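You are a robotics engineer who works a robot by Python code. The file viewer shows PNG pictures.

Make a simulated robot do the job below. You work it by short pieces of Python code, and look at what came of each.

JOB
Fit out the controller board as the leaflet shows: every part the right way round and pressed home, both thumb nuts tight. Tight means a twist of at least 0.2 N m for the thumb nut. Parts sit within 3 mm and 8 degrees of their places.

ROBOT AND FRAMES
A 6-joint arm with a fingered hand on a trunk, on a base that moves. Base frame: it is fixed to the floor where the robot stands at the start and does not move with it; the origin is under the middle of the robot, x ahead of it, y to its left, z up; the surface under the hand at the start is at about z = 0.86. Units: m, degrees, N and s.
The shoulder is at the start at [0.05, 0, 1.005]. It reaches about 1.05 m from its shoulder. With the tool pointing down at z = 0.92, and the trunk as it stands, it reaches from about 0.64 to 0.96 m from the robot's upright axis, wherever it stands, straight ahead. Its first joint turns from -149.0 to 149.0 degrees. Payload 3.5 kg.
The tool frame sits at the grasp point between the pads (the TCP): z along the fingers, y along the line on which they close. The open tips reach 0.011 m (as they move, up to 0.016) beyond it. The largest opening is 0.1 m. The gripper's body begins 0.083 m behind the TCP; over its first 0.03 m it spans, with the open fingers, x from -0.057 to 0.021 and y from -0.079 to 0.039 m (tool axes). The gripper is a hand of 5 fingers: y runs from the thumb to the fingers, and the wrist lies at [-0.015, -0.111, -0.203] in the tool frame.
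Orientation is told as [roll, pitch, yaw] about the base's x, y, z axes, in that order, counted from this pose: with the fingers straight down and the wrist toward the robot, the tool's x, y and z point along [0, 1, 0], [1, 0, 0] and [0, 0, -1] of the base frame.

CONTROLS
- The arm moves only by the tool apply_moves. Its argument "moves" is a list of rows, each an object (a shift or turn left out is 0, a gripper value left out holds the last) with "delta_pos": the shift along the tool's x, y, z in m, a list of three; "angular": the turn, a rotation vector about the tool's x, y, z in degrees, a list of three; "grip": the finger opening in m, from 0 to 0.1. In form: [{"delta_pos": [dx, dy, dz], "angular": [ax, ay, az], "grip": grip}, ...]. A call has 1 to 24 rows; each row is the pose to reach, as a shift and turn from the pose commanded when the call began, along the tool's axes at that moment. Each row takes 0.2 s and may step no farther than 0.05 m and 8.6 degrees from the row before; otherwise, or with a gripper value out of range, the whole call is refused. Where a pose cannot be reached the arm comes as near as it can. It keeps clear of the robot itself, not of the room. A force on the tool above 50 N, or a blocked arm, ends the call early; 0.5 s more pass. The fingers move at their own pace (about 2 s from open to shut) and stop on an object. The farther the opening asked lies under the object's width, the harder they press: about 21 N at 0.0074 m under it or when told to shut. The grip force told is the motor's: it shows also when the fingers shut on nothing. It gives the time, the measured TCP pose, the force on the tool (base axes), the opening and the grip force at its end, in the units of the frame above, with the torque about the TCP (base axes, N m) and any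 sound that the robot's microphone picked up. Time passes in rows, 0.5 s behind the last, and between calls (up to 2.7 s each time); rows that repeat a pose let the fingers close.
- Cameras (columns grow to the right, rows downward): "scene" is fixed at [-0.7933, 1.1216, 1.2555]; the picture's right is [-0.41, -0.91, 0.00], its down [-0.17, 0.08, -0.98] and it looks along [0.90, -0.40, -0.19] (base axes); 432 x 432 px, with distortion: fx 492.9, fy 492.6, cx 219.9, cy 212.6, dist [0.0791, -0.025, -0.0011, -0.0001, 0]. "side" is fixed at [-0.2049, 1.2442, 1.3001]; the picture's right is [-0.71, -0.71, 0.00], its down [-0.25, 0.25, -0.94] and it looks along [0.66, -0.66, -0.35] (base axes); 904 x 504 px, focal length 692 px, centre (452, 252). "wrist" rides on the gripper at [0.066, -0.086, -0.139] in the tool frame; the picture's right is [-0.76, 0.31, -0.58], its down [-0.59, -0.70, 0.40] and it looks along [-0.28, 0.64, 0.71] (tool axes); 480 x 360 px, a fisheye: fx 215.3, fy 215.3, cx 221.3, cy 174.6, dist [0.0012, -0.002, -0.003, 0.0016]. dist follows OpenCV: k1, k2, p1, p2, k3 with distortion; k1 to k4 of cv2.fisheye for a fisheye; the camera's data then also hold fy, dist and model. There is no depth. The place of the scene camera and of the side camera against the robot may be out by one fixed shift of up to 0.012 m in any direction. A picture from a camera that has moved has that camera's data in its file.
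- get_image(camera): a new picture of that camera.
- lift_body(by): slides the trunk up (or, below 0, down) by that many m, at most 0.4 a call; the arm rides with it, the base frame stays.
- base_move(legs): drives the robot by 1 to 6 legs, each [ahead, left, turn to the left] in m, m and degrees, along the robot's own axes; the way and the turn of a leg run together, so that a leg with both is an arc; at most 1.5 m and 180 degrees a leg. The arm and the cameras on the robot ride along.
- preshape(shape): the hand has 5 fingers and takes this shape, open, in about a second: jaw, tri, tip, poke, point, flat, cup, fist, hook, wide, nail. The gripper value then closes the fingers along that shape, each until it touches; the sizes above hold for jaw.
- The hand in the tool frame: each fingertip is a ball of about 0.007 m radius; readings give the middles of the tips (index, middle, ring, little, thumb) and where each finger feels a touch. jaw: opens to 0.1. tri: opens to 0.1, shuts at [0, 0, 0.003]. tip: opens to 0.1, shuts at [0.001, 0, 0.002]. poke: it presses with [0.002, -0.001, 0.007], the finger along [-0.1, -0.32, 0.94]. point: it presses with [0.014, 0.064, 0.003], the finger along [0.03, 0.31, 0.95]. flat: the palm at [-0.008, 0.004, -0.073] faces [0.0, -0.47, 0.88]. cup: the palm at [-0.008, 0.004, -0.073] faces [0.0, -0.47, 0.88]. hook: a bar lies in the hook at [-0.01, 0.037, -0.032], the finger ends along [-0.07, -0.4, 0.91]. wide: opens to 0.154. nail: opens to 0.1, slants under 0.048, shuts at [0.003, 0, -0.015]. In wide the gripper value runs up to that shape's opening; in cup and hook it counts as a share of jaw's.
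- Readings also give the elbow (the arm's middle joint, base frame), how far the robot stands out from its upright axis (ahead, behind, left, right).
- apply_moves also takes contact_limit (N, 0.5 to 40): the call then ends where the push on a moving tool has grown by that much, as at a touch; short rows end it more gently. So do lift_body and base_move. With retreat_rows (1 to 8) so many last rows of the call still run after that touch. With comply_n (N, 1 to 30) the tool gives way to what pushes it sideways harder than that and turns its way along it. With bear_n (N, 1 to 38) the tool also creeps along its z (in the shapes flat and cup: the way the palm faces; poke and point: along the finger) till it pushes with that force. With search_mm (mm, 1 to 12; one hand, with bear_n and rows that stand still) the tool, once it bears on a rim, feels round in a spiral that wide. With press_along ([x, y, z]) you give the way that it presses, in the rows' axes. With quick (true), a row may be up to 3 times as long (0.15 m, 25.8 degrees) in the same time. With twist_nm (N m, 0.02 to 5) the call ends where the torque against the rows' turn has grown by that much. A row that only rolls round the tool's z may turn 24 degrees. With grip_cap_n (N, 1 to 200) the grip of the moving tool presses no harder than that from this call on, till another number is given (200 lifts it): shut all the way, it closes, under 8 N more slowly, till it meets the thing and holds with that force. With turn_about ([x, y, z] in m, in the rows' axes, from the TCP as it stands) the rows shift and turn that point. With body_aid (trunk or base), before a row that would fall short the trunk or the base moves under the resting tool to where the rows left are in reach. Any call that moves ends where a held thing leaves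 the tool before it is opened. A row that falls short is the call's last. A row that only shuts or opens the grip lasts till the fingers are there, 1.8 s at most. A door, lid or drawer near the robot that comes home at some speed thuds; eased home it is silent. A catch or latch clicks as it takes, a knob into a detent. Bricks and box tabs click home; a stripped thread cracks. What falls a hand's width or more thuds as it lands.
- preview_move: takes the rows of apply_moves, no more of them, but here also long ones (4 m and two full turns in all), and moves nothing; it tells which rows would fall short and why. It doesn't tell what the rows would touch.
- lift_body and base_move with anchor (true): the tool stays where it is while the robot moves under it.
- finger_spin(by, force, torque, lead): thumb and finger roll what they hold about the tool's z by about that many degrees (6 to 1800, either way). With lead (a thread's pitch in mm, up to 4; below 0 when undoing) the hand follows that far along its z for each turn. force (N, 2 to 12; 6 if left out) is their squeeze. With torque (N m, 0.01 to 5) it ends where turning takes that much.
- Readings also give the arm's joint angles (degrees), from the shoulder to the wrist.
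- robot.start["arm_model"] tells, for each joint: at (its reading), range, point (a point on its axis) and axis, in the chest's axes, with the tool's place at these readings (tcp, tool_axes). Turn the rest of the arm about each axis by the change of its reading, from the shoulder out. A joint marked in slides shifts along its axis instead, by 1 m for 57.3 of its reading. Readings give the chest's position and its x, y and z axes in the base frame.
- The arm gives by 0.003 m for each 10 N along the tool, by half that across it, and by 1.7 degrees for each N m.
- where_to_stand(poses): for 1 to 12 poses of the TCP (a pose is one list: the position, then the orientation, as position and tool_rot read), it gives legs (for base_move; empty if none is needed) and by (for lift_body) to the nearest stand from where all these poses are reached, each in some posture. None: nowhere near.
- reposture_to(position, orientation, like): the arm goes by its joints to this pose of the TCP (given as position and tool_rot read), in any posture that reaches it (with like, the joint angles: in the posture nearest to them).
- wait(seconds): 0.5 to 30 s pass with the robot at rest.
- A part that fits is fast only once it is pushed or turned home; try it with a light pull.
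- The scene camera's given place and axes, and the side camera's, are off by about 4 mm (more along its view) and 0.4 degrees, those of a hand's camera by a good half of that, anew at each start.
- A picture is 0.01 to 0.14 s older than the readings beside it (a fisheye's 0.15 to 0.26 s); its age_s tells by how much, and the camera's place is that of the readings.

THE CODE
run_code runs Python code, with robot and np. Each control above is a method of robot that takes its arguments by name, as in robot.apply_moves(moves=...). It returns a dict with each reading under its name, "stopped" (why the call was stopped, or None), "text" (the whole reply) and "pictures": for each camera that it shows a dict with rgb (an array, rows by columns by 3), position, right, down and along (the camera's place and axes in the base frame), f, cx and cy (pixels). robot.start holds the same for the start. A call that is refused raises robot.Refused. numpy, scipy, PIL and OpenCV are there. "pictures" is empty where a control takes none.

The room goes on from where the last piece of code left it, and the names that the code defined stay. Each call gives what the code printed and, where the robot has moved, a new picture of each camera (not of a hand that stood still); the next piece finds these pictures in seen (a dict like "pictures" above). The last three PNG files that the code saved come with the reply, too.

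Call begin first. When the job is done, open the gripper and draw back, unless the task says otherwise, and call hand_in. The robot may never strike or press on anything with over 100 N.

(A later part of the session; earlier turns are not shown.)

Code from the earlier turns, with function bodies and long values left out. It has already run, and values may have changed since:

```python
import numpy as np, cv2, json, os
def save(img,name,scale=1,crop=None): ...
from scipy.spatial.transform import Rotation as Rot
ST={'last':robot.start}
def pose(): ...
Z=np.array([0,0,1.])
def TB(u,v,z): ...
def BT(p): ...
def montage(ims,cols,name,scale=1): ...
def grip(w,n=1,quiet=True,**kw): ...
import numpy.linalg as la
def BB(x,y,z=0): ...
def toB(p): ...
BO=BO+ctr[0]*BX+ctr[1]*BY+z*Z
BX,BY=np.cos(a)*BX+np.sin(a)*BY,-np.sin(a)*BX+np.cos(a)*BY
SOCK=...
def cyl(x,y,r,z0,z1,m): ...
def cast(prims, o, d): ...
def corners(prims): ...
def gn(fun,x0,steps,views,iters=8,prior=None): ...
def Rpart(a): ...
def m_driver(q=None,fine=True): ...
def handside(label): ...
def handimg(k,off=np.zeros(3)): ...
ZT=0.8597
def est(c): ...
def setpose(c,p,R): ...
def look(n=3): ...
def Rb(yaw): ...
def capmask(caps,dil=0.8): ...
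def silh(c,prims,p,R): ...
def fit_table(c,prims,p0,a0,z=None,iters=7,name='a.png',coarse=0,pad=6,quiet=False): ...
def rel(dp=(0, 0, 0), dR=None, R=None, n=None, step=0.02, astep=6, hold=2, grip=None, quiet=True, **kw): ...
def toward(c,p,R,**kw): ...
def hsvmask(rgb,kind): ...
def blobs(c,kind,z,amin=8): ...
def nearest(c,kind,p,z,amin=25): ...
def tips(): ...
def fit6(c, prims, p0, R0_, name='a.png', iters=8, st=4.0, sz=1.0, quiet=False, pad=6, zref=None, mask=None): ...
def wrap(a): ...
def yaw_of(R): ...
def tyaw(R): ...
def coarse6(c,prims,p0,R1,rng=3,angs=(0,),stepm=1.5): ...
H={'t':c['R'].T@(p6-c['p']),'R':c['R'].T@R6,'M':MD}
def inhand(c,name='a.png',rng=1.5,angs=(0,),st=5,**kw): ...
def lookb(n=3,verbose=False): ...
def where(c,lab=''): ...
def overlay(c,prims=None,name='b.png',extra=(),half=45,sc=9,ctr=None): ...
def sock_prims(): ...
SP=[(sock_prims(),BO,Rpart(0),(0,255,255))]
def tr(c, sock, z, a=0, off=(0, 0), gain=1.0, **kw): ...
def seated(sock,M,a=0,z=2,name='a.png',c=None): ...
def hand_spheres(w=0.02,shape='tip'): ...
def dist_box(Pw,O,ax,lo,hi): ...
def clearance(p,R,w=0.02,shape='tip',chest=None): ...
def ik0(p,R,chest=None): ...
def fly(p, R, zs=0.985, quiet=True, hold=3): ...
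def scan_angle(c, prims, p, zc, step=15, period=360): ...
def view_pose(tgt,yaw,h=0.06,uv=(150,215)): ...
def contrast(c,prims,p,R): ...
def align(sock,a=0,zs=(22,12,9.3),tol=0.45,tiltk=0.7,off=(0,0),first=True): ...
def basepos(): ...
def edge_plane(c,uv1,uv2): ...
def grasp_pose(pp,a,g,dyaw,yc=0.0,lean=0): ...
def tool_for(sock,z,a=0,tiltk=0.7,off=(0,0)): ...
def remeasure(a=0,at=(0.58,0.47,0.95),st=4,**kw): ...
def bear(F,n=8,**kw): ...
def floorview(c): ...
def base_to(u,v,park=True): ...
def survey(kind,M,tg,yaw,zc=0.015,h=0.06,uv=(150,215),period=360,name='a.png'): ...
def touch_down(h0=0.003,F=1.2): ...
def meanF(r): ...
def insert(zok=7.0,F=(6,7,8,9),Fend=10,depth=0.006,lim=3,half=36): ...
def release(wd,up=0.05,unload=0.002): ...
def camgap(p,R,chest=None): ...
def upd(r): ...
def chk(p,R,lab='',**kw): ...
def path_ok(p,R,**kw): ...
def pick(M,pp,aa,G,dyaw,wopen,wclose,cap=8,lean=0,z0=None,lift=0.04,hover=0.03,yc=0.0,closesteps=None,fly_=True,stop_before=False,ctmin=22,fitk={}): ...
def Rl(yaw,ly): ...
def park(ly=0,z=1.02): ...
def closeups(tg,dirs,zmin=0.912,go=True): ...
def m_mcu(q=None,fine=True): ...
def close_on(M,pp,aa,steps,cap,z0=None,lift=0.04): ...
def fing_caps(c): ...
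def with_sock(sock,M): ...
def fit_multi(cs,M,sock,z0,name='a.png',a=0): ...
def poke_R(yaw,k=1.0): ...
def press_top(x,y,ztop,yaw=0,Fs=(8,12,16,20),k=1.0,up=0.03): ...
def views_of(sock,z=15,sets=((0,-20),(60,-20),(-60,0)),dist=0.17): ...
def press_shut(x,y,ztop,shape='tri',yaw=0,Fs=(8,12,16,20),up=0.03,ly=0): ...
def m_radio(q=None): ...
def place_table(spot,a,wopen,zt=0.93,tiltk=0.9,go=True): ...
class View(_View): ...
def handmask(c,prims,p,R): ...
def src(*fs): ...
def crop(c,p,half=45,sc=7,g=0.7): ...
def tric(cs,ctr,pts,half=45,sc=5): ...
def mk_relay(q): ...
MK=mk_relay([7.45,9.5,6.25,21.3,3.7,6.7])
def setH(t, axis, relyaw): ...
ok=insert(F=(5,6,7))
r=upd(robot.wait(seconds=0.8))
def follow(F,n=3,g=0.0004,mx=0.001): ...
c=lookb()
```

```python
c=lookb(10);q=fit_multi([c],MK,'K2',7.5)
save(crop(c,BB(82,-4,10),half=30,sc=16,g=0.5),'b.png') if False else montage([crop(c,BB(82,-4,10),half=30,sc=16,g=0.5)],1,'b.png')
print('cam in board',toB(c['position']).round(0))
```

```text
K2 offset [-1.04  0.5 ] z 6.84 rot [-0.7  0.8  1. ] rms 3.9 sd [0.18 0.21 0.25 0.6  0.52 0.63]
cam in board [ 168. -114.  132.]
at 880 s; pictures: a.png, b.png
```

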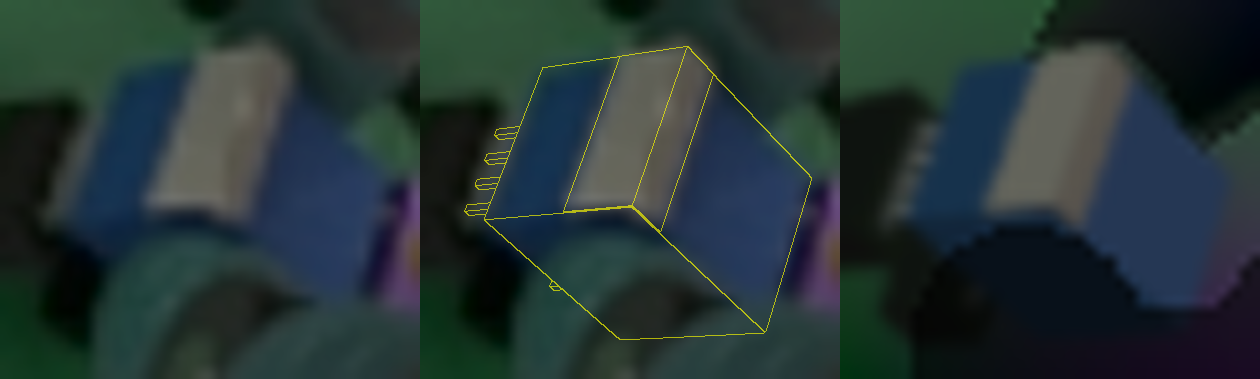

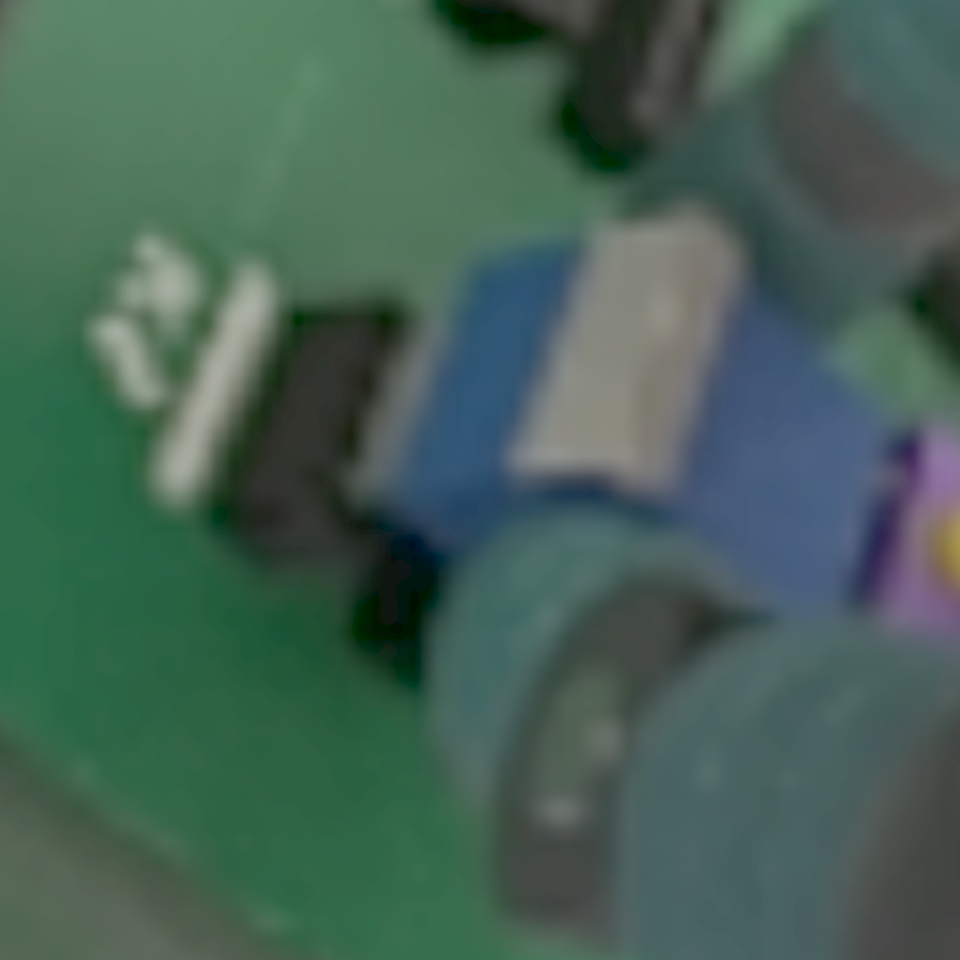

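```python
def wig(F,offs,yaws=None,n=2):
    # offs: list of board-frame (dx,dy) mm; returns reply
    R=pose()[1];rows=[]
    for i,o in enumerate(offs):
        d=R.T@(o[0]*BX+o[1]*BY)/1000;rv=R.T@Z*(yaws[i] if yaws else 0)
        rows+=[{'delta_pos':d.tolist(),'angular':rv.tolist()}]*n
    r=upd(robot.apply_moves(moves=rows,bear_n=F,press_along=(R.T@-Z).tolist()));return r
for o in [(0.8,0),(0.7,0),(-1.5,-0.8),(0,-0.6)]:
    r=wig(5,[o],n=6);c=lookb();q=where(c,str(o));print('   ',BT(meanF(r)).round(1))
    if q[2]<5.8: break
overlay(c,extra=SP,half=36)
```

```text
(0.8, 0) part at [83.03 -3.61  6.52] a -0.3 tilt [-0.7 -0.5]
    [0.1 0.2 4.9]
(0.7, 0) part at [83.97 -3.64  6.35] a -0.3 tilt [-0.6 -0.5]
    [0.2 2.  4.8]
(-1.5, -0.8) part at [83.22 -4.09  6.03] a -0.3 tilt [-0.6 -0.6]
    [ 1.9 -0.6  4.9]
(0, -0.6) part at [82.81 -4.93  6.09] a -0.3 tilt [-0.8 -0.5]
    [ 1.7 -1.2  4.7]
at 886 s; pictures: scene, wrist, side, b.png
```

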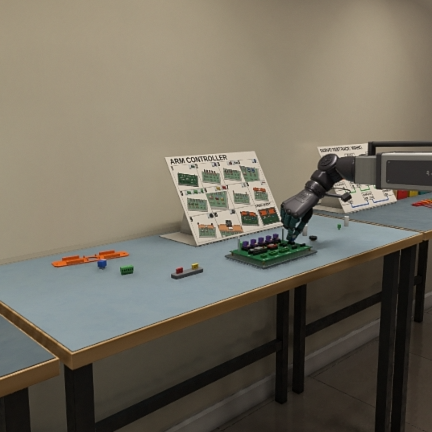

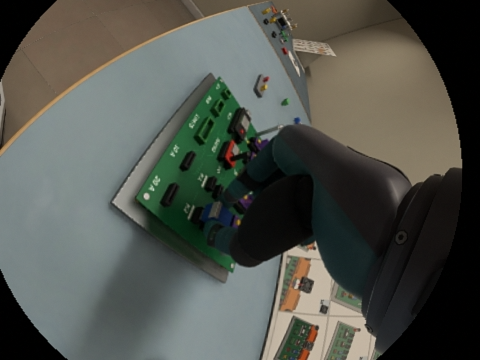

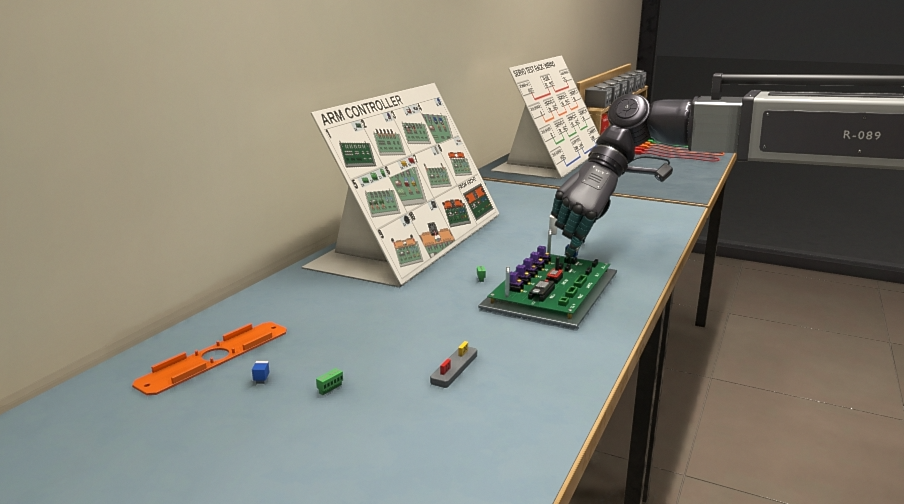

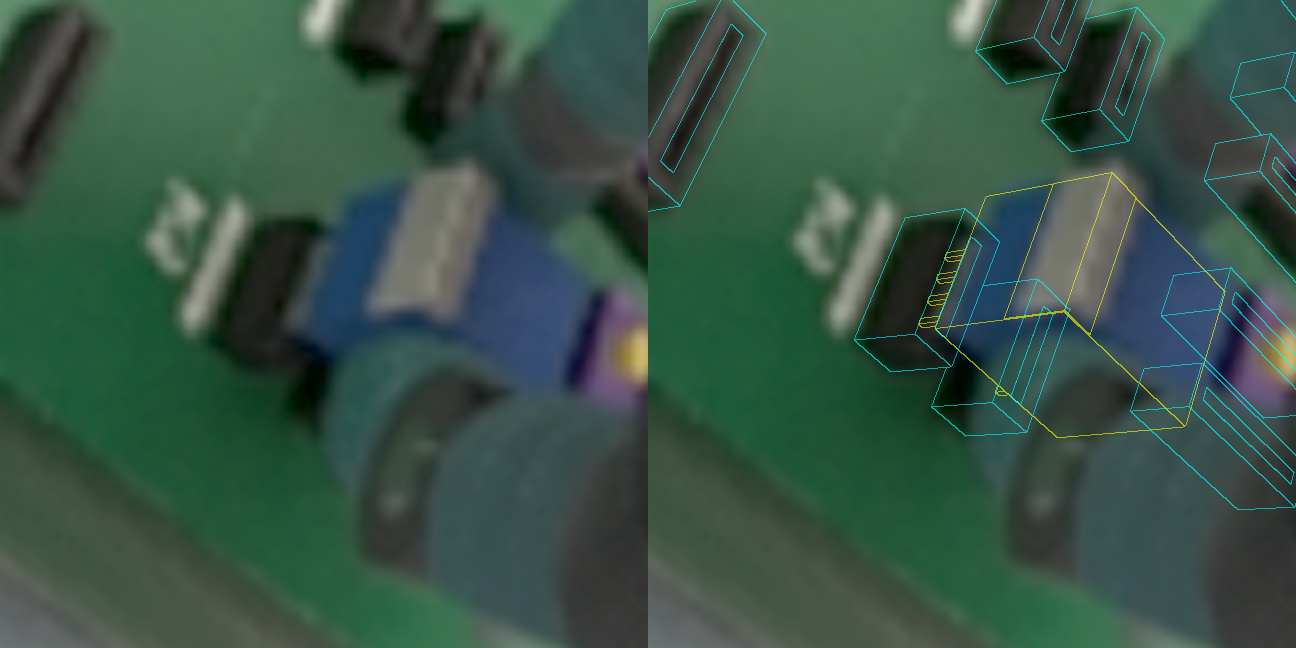

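```python
r=wig(5,[(0.3,1.1)],n=6);c=lookb();q=where(c);print('   ',BT(meanF(r)).round(1))
for F in(6,7):
    r=wig(F,[(0,0)],n=10);c=lookb();q=where(c,str(F));print('   ',BT(meanF(r)).round(1));tips()
    if 'heard' in r['text']: break
c=lookb(6);q=fit_multi([c],MK,'K2',6)
```

```text
part at [83.18 -4.05  5.8 ] a -0.2 tilt [-0.7 -0.5]
    [-0.2 -0.3  4.5]
6 part at [83.13 -4.21  4.93] a -0.3 tilt [-0.7 -0.5]
    [0.2 0.  5.4]
  w 0.0125 F 7.8 idx [-0.2 13.2  2.8] mid [ -8.6 -14.6 -49. ] th [ -0.4 -12.5   2.6] touch [[1.3, 8.0, 3.6], None, None, None, [0.2, -6.9, 2.1]]
7 part at [83.09 -4.31  4.37] a -0.2 tilt [-0.7 -0.6]
    [0.5 0.1 6.2]
  w 0.0198 F 7.8 idx [-0.2 13.2  2.8] mid [ -8.6 -14.6 -49. ] th [ -0.4 -12.5   0.4] touch [[0.7, 8.5, 3.0], None, None, None, [-0.3, -6.5, 1.6]]
K2 offset [-0.13  0.76] z 5.5 rot [ 1.2 -2.7 -0.4] rms 3.6 sd [0.27 0.24 0.22 0.55 0.48 0.48]
at 891 s; pictures: scene, wrist, side, a.png
```

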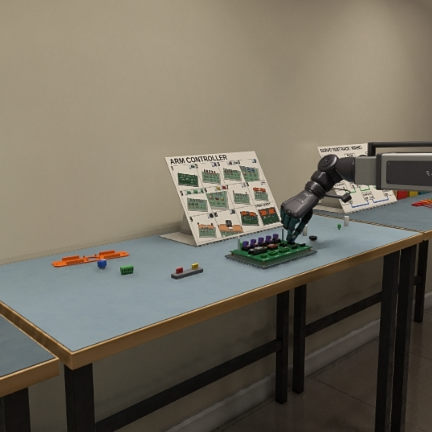

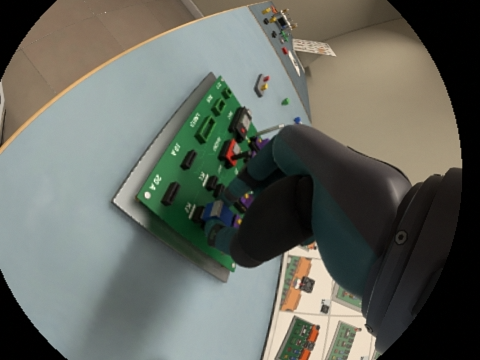

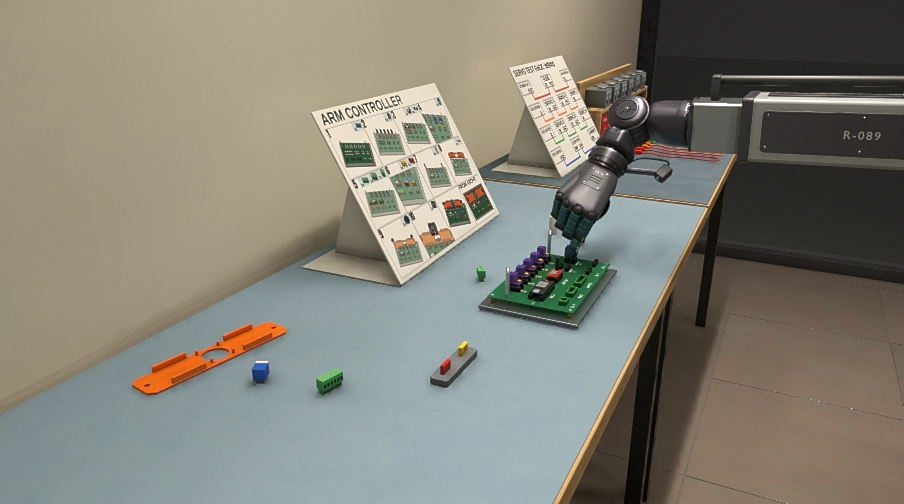

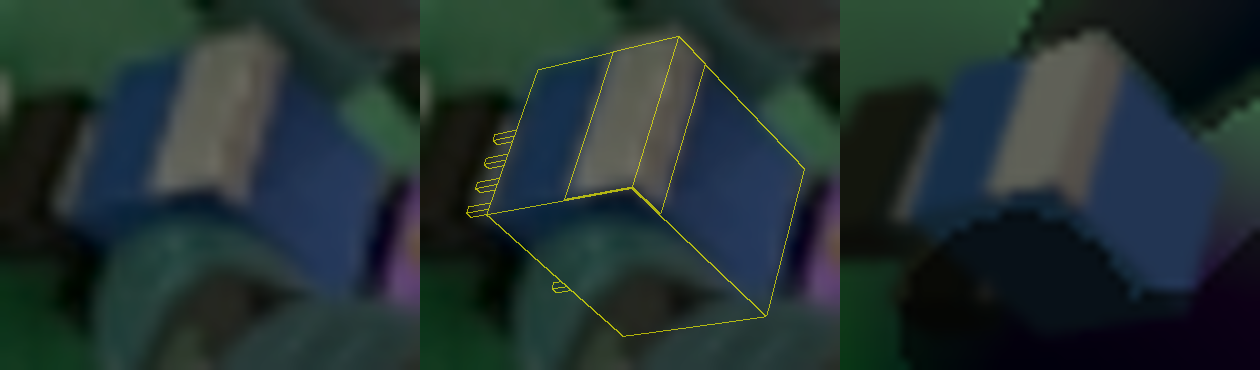

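```python
release(0.026,up=0.06)
cs=views_of('K2',sets=((60,-20),(20,-20),(-40,-10)));q=fit_multi(cs,MK,'K2',6.5)
```

```text
w 0.0306 F 0.0 idx [-0.4 18.6  2.5] mid [ -7.8 -12.3 -32.7] th [ -0.8 -21.4   3.1] touch None
K2 offset [0.22 0.41] z 5.79 rot [ 3.4 -3.2 -0. ] rms 6.2 sd [0.1  0.08 0.07 0.21 0.27 0.16]
at 907 s; pictures: scene, wrist, side, a.png
```

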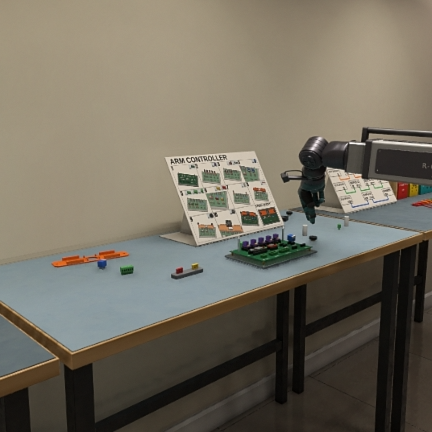

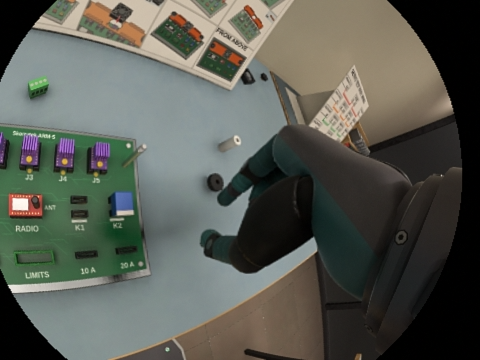

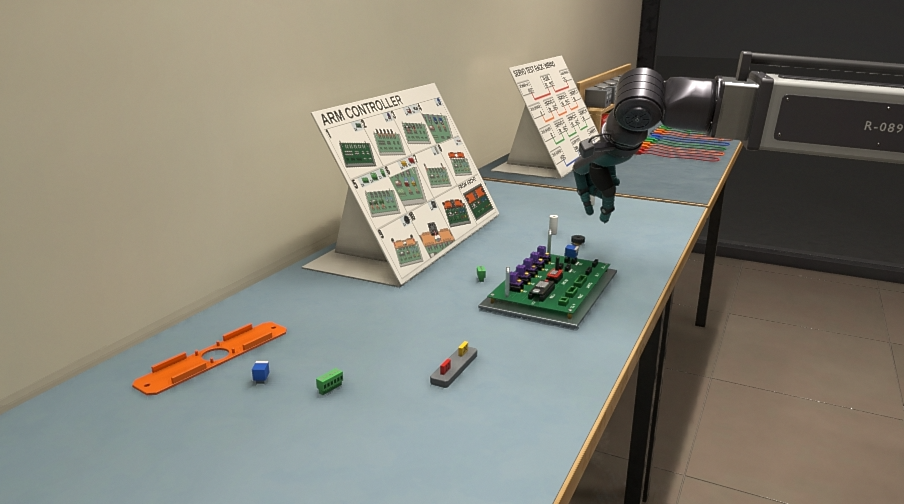

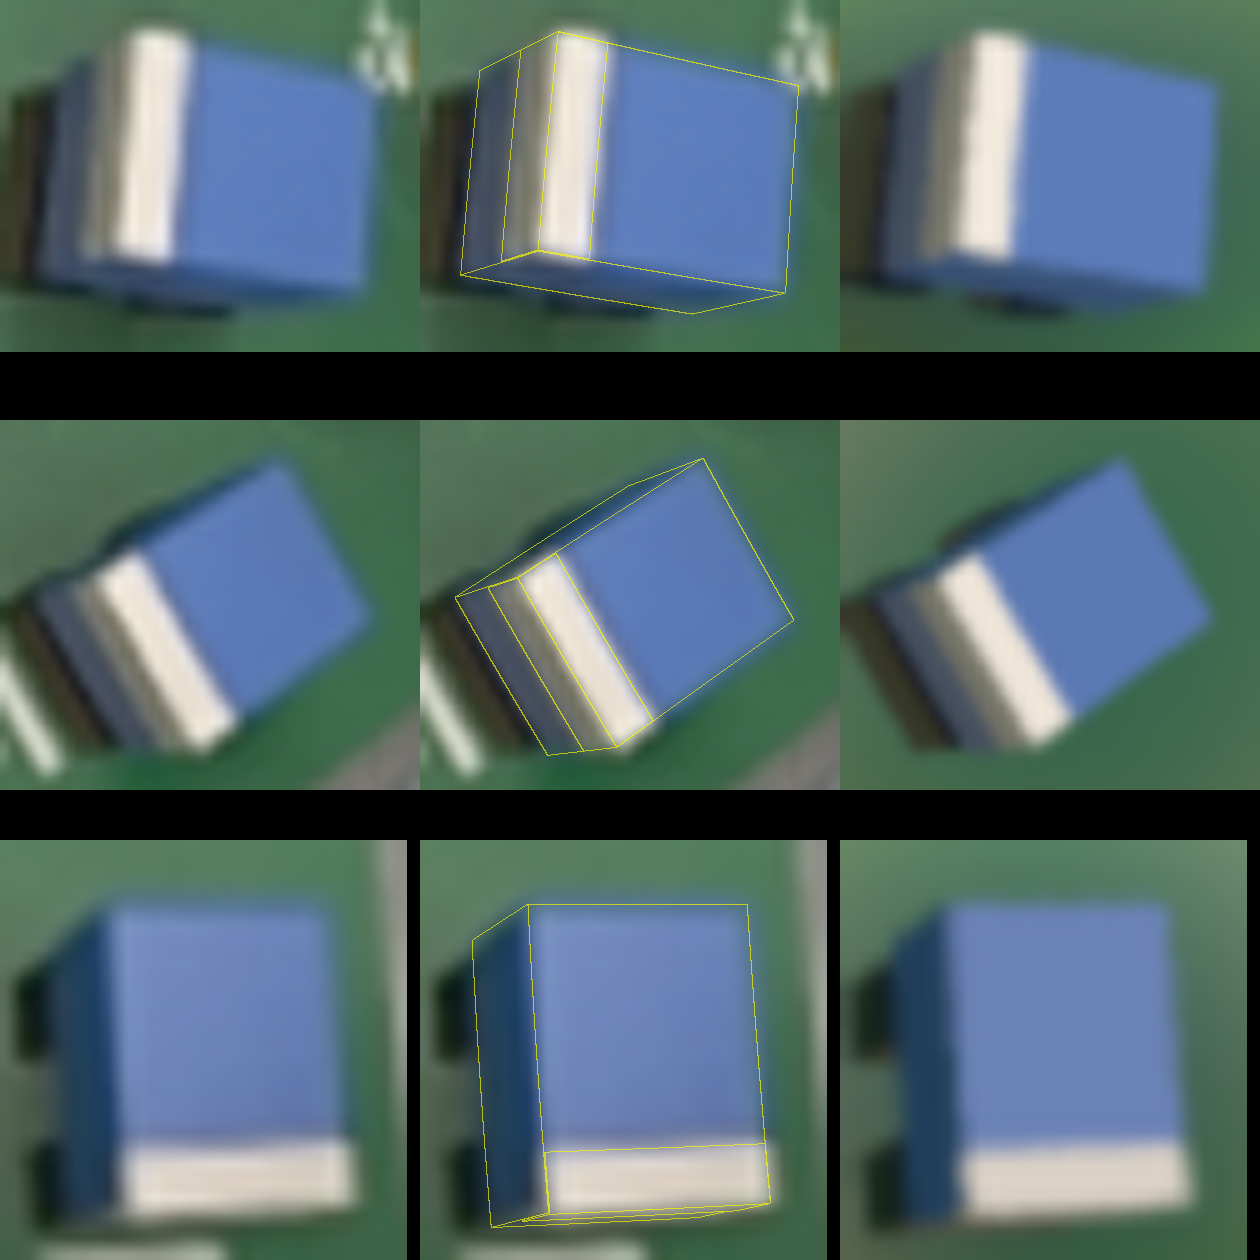

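```python
for yw,ly in[(0,0),(0,-10),(-30,0),(-45,0),(-60,0),(-90,0),(45,-10),(60,-10)]:
    R=Rl(yw,ly);chk(BB(82,-4,23+6)-R@np.array([0,0,0.003]),R,str((yw,ly)),shape='tip',w=0.0)
```

```text
(0, 0) tcp [0.501 0.196 0.912] yaw 0 q [-10.  89.   0.  -0.  -7. -52.  11.] margin 0 {'leaf': 0.195, 'wall': 0.411, 'stud': 0.0095} camgap 0.11
(0, -10) tcp [0.501 0.196 0.912] yaw 0 q [-14.  89.   0.   0. -19. -55.  16.] margin 4 {'leaf': 0.195, 'wall': 0.411, 'stud': 0.0115} camgap 0.11
(-30, 0) tcp [0.501 0.196 0.912] yaw -30 q [-17.  89.   0.   1. -29. -64.  52.] margin 11 {'leaf': 0.203, 'wall': 0.412, 'stud': 0.0195} camgap 0.11
(-45, 0) tcp [0.501 0.196 0.912] yaw -45 q [-19.  89.   0.   2. -34. -73.  68.] margin 23 {'leaf': 0.209, 'wall': 0.414, 'stud': 0.0239} camgap 0.11
(-60, 0) tcp [0.501 0.196 0.912] yaw -60 q [-20.  89.   0.   4. -37. -83.  82.] margin 32 {'leaf': 0.211, 'wall': 0.412, 'stud': 0.0267} camgap 0.11
(-90, 0) tcp [0.501 0.196 0.912] yaw -90 q [ -21.   89.    0.    7.  -35. -101.  106.] margin 14 {'leaf': 0.197, 'wall': 0.36, 'stud': 0.0327} camgap 0.11
(45, -10) tcp [0.5   0.196 0.912] yaw 45 q [ -4.  89.   0.   1.  21. -56. -52.] margin 7 {'leaf': 0.195, 'wall': 0.403, 'stud': 0.0241} camgap 0.106
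(60, -10) tcp [0.5   0.196 0.912] yaw 60 q [ -2.  89.   0.   2.  30. -64. -70.] margin 18 {'leaf': 0.197, 'wall': 0.404, 'stud': 0.027} camgap 0.099
at 907 s; pictures: none, as the robot has not moved
```

```python
snap=press_shut(81.3,-4.4,27.1,shape='tip',yaw=-35,Fs=(6,9,12,14),up=0.04);print(snap)
grip(0.035,2,grip_cap_n=8);c=lookb(6);q=fit_multi([c],MK,'K2',2.2 if snap else 5)
```

```text
w 0.012 F 0.1 idx [ 1.5 10.6  2.3] mid [ -9.2 -11.  -32.8] th [ 0.  -8.1  3.3] touch None
time_s=922.7 position=[0.4124, 0.3465, 0.9197] tool_rot=[0.0, -0.1, -16.3] wrist_force=[1.3, 1.3, 0.2] ft_torque=[-0.01, 0.04, 0.0] width=0.0 grasp_force=8.2 joint angles=[-17.1, 89.6, 0.0, 1.5, -30.3, -67.3, 57.2] STOPPED:stopped in row 4: the force on the tool changed by as much as was asked; the commanded pose now lies on the row's line, as far along as the tool got | joints allow a turn about the tool's z of: [80.0, -20.0] | stopped in row 4: the force on the tool changed by as much as was asked; the commanded pose now lies on the row's line, as far along as the tool got
touch at [81.2 -3.5 29.9]
  w 0.0 F 8.2 idx [1.8 4.7 0.9] mid [ -7.7 -15.4 -46.6] th [ 0.1 -5.1  3.4] touch None
time_s=924.9 position=[0.4108, 0.3453, 0.9188] tool_rot=[0.0, -0.1, -16.3] wrist_force=[-1.7, 0.7, 6.7] ft_torque=[0.05, 0.07, 0.02] width=0.0 grasp_force=8.0 joint angles=[-17.0, 89.6, 0.0, 1.5, -30.2, -67.3, 57.2] | mean force: [-1.35, 1.14, 5.43] | joints allow a turn about the tool's z of: [80.0, -20.0]
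6 [81.1 -4.1 29.2]
  w 0.0 F 8.0 idx [2.3 4.3 0.6] mid [ -9.3 -15.4 -45.4] th [-0.1 -5.8  4.1] touch None
time_s=927.7 position=[0.4109, 0.3452, 0.9178] tool_rot=[0.0, 0.0, -16.3] wrist_force=[-2.4, 2.0, 8.7] ft_torque=[-0.03, 0.13, 0.03] width=0.0 grasp_force=8.0 joint angles=[-17.0, 89.4, 0.0, 1.5, -30.2, -67.1, 57.3] | mean force: [-2.26, 1.35, 8.38] | touch: [-, -, -, -, [-0.0005, -0.0046, 0.0086]] | joints allow a turn about the tool's z of: [80.0, -20.0]
9 [81.3 -4.7 27.8]
  w 0.0 F 8.0 idx [2.3 4.3 0.6] mid [ -9.3 -15.4 -45.4] th [ 0.1 -6.6  2.7] touch [None, None, None, None, [-0.5, -4.6, 8.6]]
time_s=930.1 position=[0.4107, 0.3455, 0.9174] tool_rot=[0.1, 0.0, -16.3] wrist_force=[-2.3, 0.9, 13.6] ft_torque=[0.02, 0.11, 0.02] width=0.0 grasp_force=8.1 joint angles=[-17.0, 89.3, 0.0, 1.5, -30.2, -67.1, 57.3] | mean force: [-2.59, 1.56, 11.82] | touch: [-, -, -, -, [0.0009, -0.0061, 0.0097]] | joints allow a turn about the tool's z of: [80.0, -20.0]
12 [80.9 -4.5 27.4]
  w 0.0 F 8.1 idx [2.3 4.3 0.6] mid [ -9.3 -15.4 -45.4] th [ 0.1 -6.6  2.7] touch [None, None, None, None, [0.9, -6.1, 9.7]]
time_s=932.6 position=[0.4106, 0.3454, 0.9173] tool_rot=[0.1, 0.0, -16.3] wrist_force=[-2.9, 1.8, 12.5] ft_torque=[0.05, 0.17, -0.04] width=0.0 grasp_force=7.8 joint angles=[-17.0, 89.3, 0.0, 1.5, -30.1, -67.1, 57.3] | mean force: [-2.67, 1.6, 13.61] | touch: [-, -, -, -, [0.0009, -0.0044, 0.0088]] | joints allow a turn about the tool's z of: [80.0, -20.0]
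14 [80.9 -4.6 27.3]
  w 0.0 F 7.8 idx [2.3 4.3 0.6] mid [ -8.3 -15.5 -46.2] th [ 0.1 -6.6  2.7] touch [None, None, None, None, [0.9, -4.4, 8.8]]
False
K2 offset [ 6.05 -2.83] z 2.48 rot [-10.8 -20.4  -3.6] rms 7.9 sd [0.5  0.25 0.49 0.69 1.28 0.72]
at 937 s; pictures: scene, wrist, side, a.png
```

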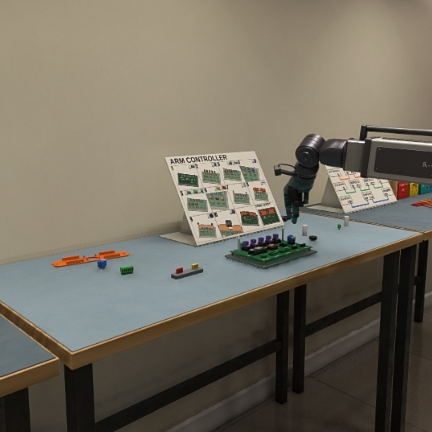

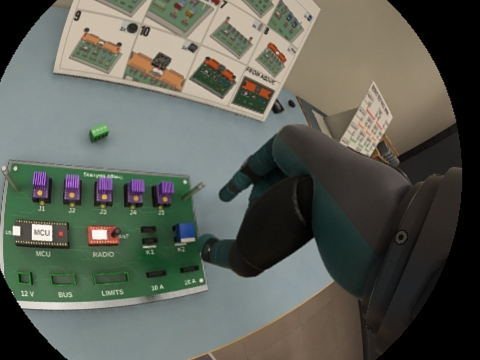

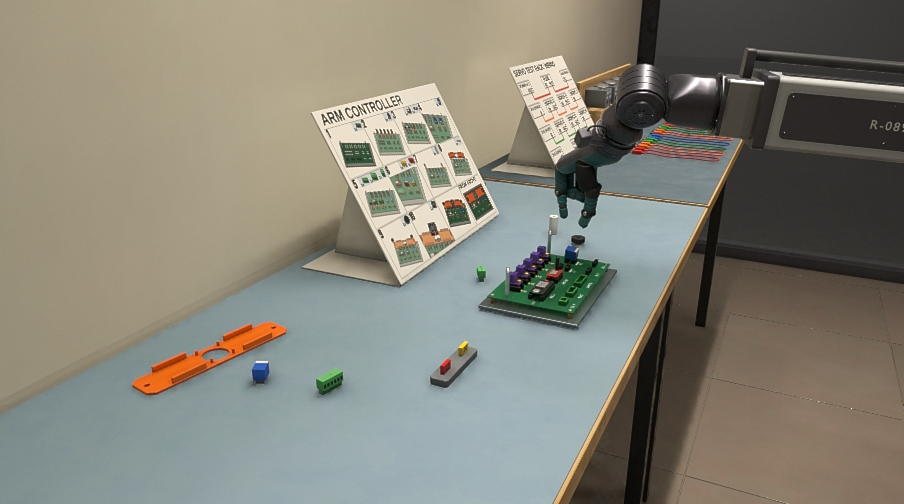

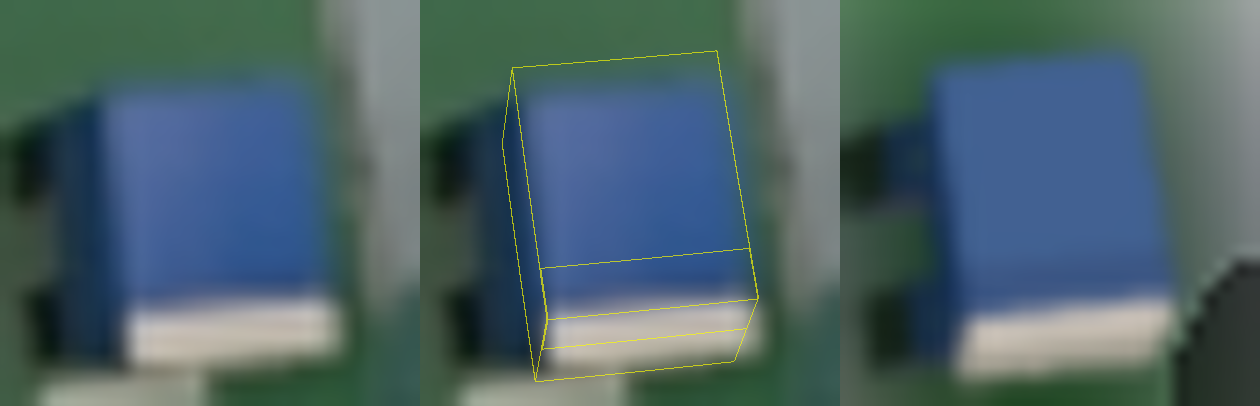

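```python
cs=views_of('K2',sets=((-40,-10),(20,-20),(70,-10)))
def fit_multi2(cs,M,sock,q0,name='a.png',a=0):
    x,y=SOCK[sock] if isinstance(sock,str) else sock;p0=BB(x,y,0);R1=Rpart(a)
    spr=[(k,A+np.array([x,y,0]),B+np.array([x,y,0]),m) for k,A,B,m in with_sock(sock,M)] if isinstance(sock,str) else []
    class V2(View):
        def design(s,prims,p,R):
            o=R.T@(np.array(s.c['position'])-p)*1000
            cl,tb=cast(prims,o,s.d@R.astype(np.float32))
            if spr:
                if not hasattr(s,'st'): Rb_=Rpart(0);s.st=cast(spr,Rb_.T@(np.array(s.c['position'])-BO)*1000,s.d@Rb_.astype(np.float32))
                cl=np.where(s.st[1]<tb,s.st[0],cl)
            cols=[];ids=np.unique(cl);cl=cl.reshape(s.h*s.ss,s.w*s.ss)
            for k in ids:
                a_=cv2.GaussianBlur(cv2.resize((cl==k).astype(np.float32),(s.w,s.h),interpolation=cv2.INTER_AREA),(5,5),s.blur).ravel()
                cols.append(a_[:,None]*s.bg if k<0 else a_[:,None])
            return np.concatenate(cols,1)
    def unp(q): return p0+(q[0]*BX+q[1]*BY+q[2]*Z)/1000,Rot.from_rotvec(q[3]*BX+q[4]*BY+q[5]*Z,degrees=True).as_matrix()@R1
    q=np.array(q0,float)
    for rep in range(2):
        vs=[V2(c,M,*unp(q),pad=4,ss=3,mask=handmask(c,M,*unp(q))) for c in cs]
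        q,rms,sd=gn(lambda q:np.concatenate([v.resid(M,*unp(q)) for v in vs]),q,[.3,.3,.3,1,1,1],vs,7)
    ims=[]
    for v in vs: ims+=v.show(M,*unp(q))
    montage(ims,3,name);print(sock,'offset',q[:2].round(2),'z',round(q[2],2),'rot',q[3:].round(1),'rms',round(rms,1),'sd',sd.round(2));return q
q=fit_multi2(cs,MK,'K2',[0,0.5,5,8,-3,0])
```

```text
K2 offset [0.29 0.4 ] z 3.95 rot [ 7.1 -7.9 -0.5] rms 6.6 sd [0.08 0.08 0.06 0.22 0.24 0.14]
at 947 s; pictures: scene, wrist, side, a.png
```

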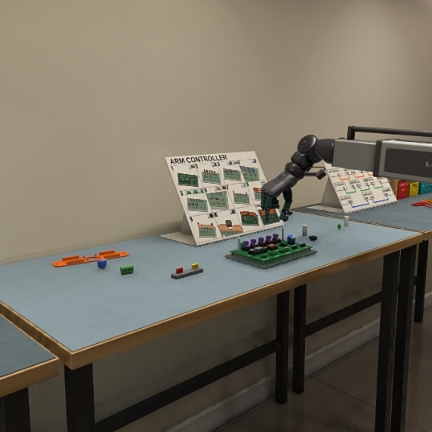

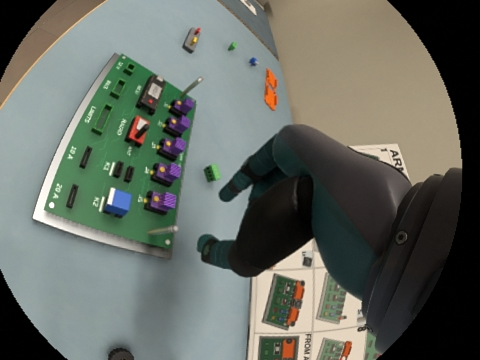

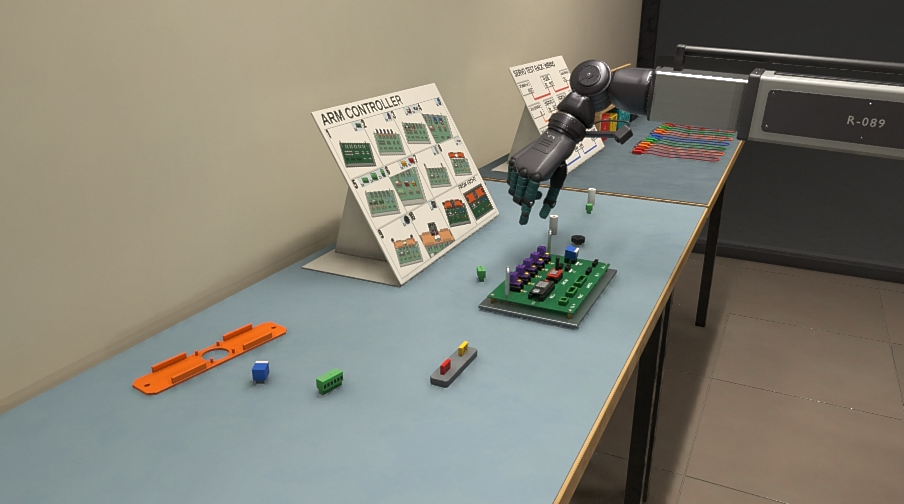

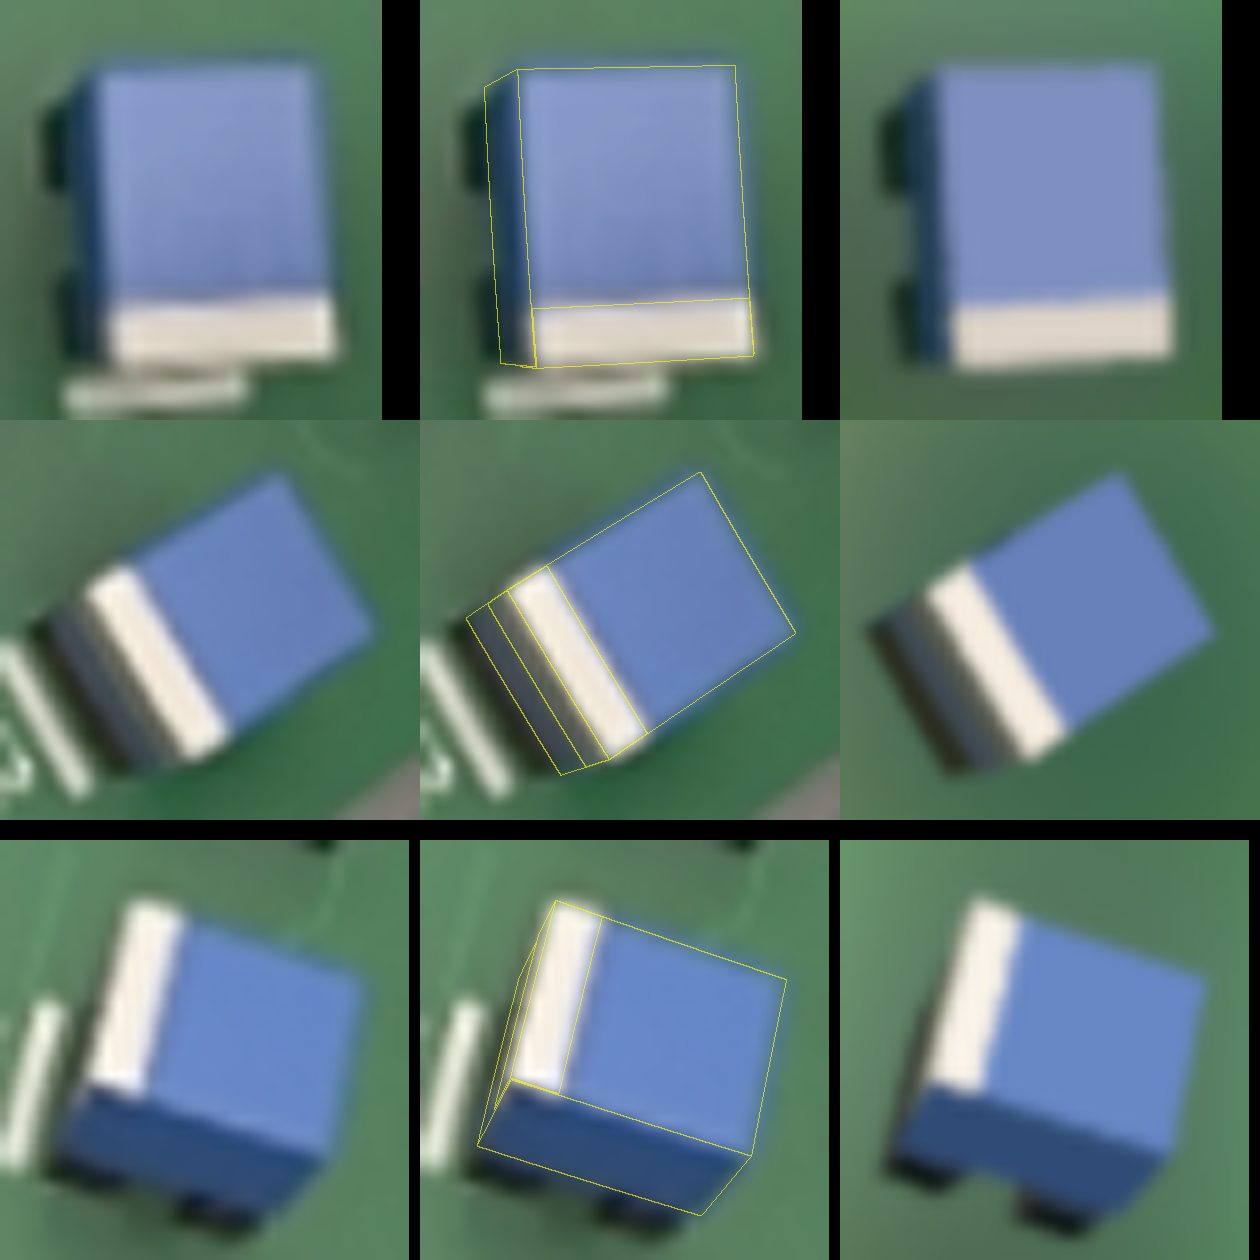

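```python
def press_thumb(x,y,ztop,yaw=-35,Fs=(6,9,12,15),up=0.04,ly=0,flyin=True,more=1):
    R=Rl(yaw,ly);pc=np.array([0.0002,-0.0057,0.0067])   # centre of the thumb's end, radius 6
    tp=lambda z:BB(x,y,z+6)-R@pc
    if flyin: fly(tp(ztop+35),R,zs=0.975)
    if ST['last']['shape']!='tip': upd(robot.preshape(shape='tip'))
    grip(0.0,2,grip_cap_n=8);upd(robot.wait(seconds=1.5));tips()
    at=lambda c:(toB(c['p']+c['R']@pc)-[0,0,6])
    c=lookb();toward(c,tp(ztop+10),R,hold=3,step=0.01,contact_limit=3);c=lookb()
    toward(c,tp(ztop+3),R,hold=3,step=0.004,contact_limit=3);c=lookb();q=at(c)
    if np.hypot(q[0]-x,q[1]-y)>0.6: rel(BB(x,y,q[2])-BB(*q),hold=3)
    r=rel([0,0,-0.005],step=0.001,hold=2,contact_limit=2,quiet=True)
    c=lookb();print('touch at',at(c).round(1))
    snap='heard' in r['text'];n=0
    for f in Fs:
        r=upd(robot.apply_moves(moves=[{}]*10,bear_n=f,press_along=(pose()[1].T@-Z).tolist()));c=lookb();print(f,at(c).round(1),BT(meanF(r)).round(1))
        snap=snap or 'heard' in r['text']
        if snap:
            n+=1
            if n>more: break
    tips();rel([0,0,0.008],step=0.002,hold=0);rel([0,0,up],hold=3)
    return snap
snap=press_thumb(82.5,-2.0,26.0);print(snap)
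```

```text
w 0.0 F 7.8 idx [1.8 4.3 0.8] mid [ -9.6 -11.8 -39.6] th [ 0.9 -5.   3.1] touch None
time_s=962.9 position=[0.4201, 0.3431, 0.9182] tool_rot=[-0.1, -0.5, -16.1] wrist_force=[-0.7, 0.8, -0.5] ft_torque=[0.0, -0.01, 0.01] width=0.0 grasp_force=8.4 joint angles=[-16.5, 89.5, 0.0, 1.7, -30.5, -66.7, 56.8] STOPPED:stopped in row 6: the force on the tool changed by as much as was asked; the commanded pose now lies on the row's line, as far along as the tool got | joints allow a turn about the tool's z of: [80.0, -170.0] | stopped in row 6: the force on the tool changed by as much as was asked; the commanded pose now lies on the row's line, as far along as the tool got
touch at [82.4 -1.4 25.8]
   HEARD at 965.2 ['heard: snap']
6 [82.4 -1.2 24.2] [0.7 0.2 5.1]
9 [82.9 -0.8 23. ] [1.3 0.2 8.3]
  w 0.0 F 8.4 idx [2.  6.5 1. ] mid [ -8.7 -15.1 -48.2] th [ 0.5 -2.8  1.7] touch [None, None, None, None, [2.3, -1.7, 7.3]]
True
at 970 s; pictures: scene, wrist, side
```

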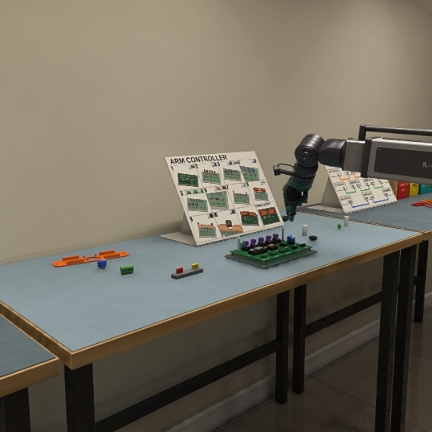

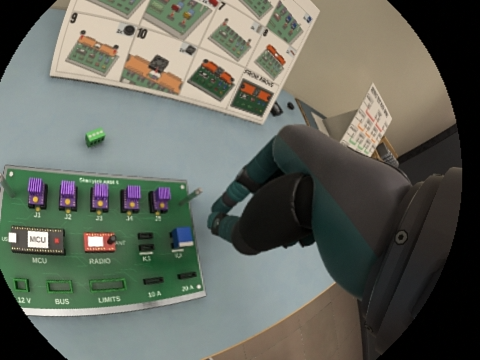

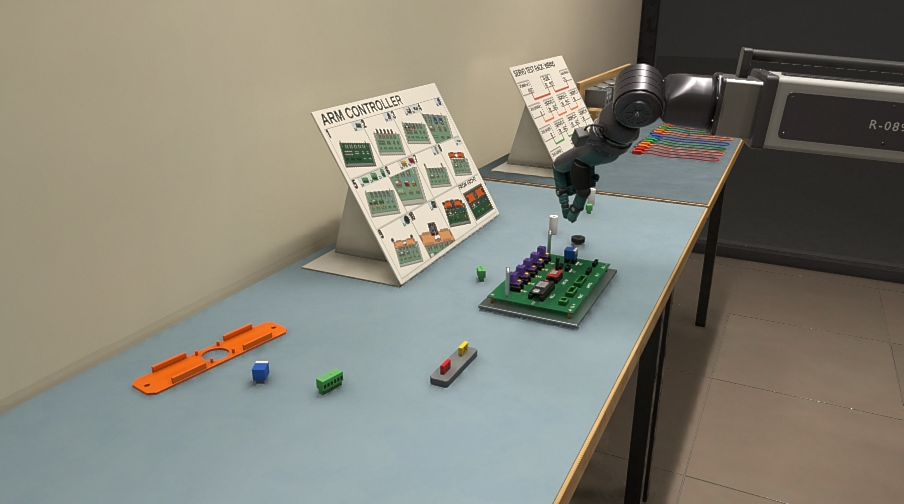

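```python
cs=views_of('K2',sets=((-40,-10),(20,-20),(70,-10)));q=fit_multi2(cs,MK,'K2',[0,0,2.2,0,0,0])
park();base_to(-0.10,0.48,park=False)
c=look();q_,d_=nearest(c,'blue',TB(0.7226,0.687,ZT),ZT+0.015,amin=10);print(BT(q_),d_)
```

```text
K2 offset [0.44 0.03] z 2.7 rot [-1.  -3.9  0. ] rms 6.4 sd [0.09 0.09 0.07 0.23 0.24 0.16]
base (array([-0.0988,  0.4863]), 17.7) tcp [0.5857 0.4824 1.0215]
[0.7264 0.6922 0.8747] 0.0064535745422988145
at 986 s; pictures: scene, wrist, side, a.png
```

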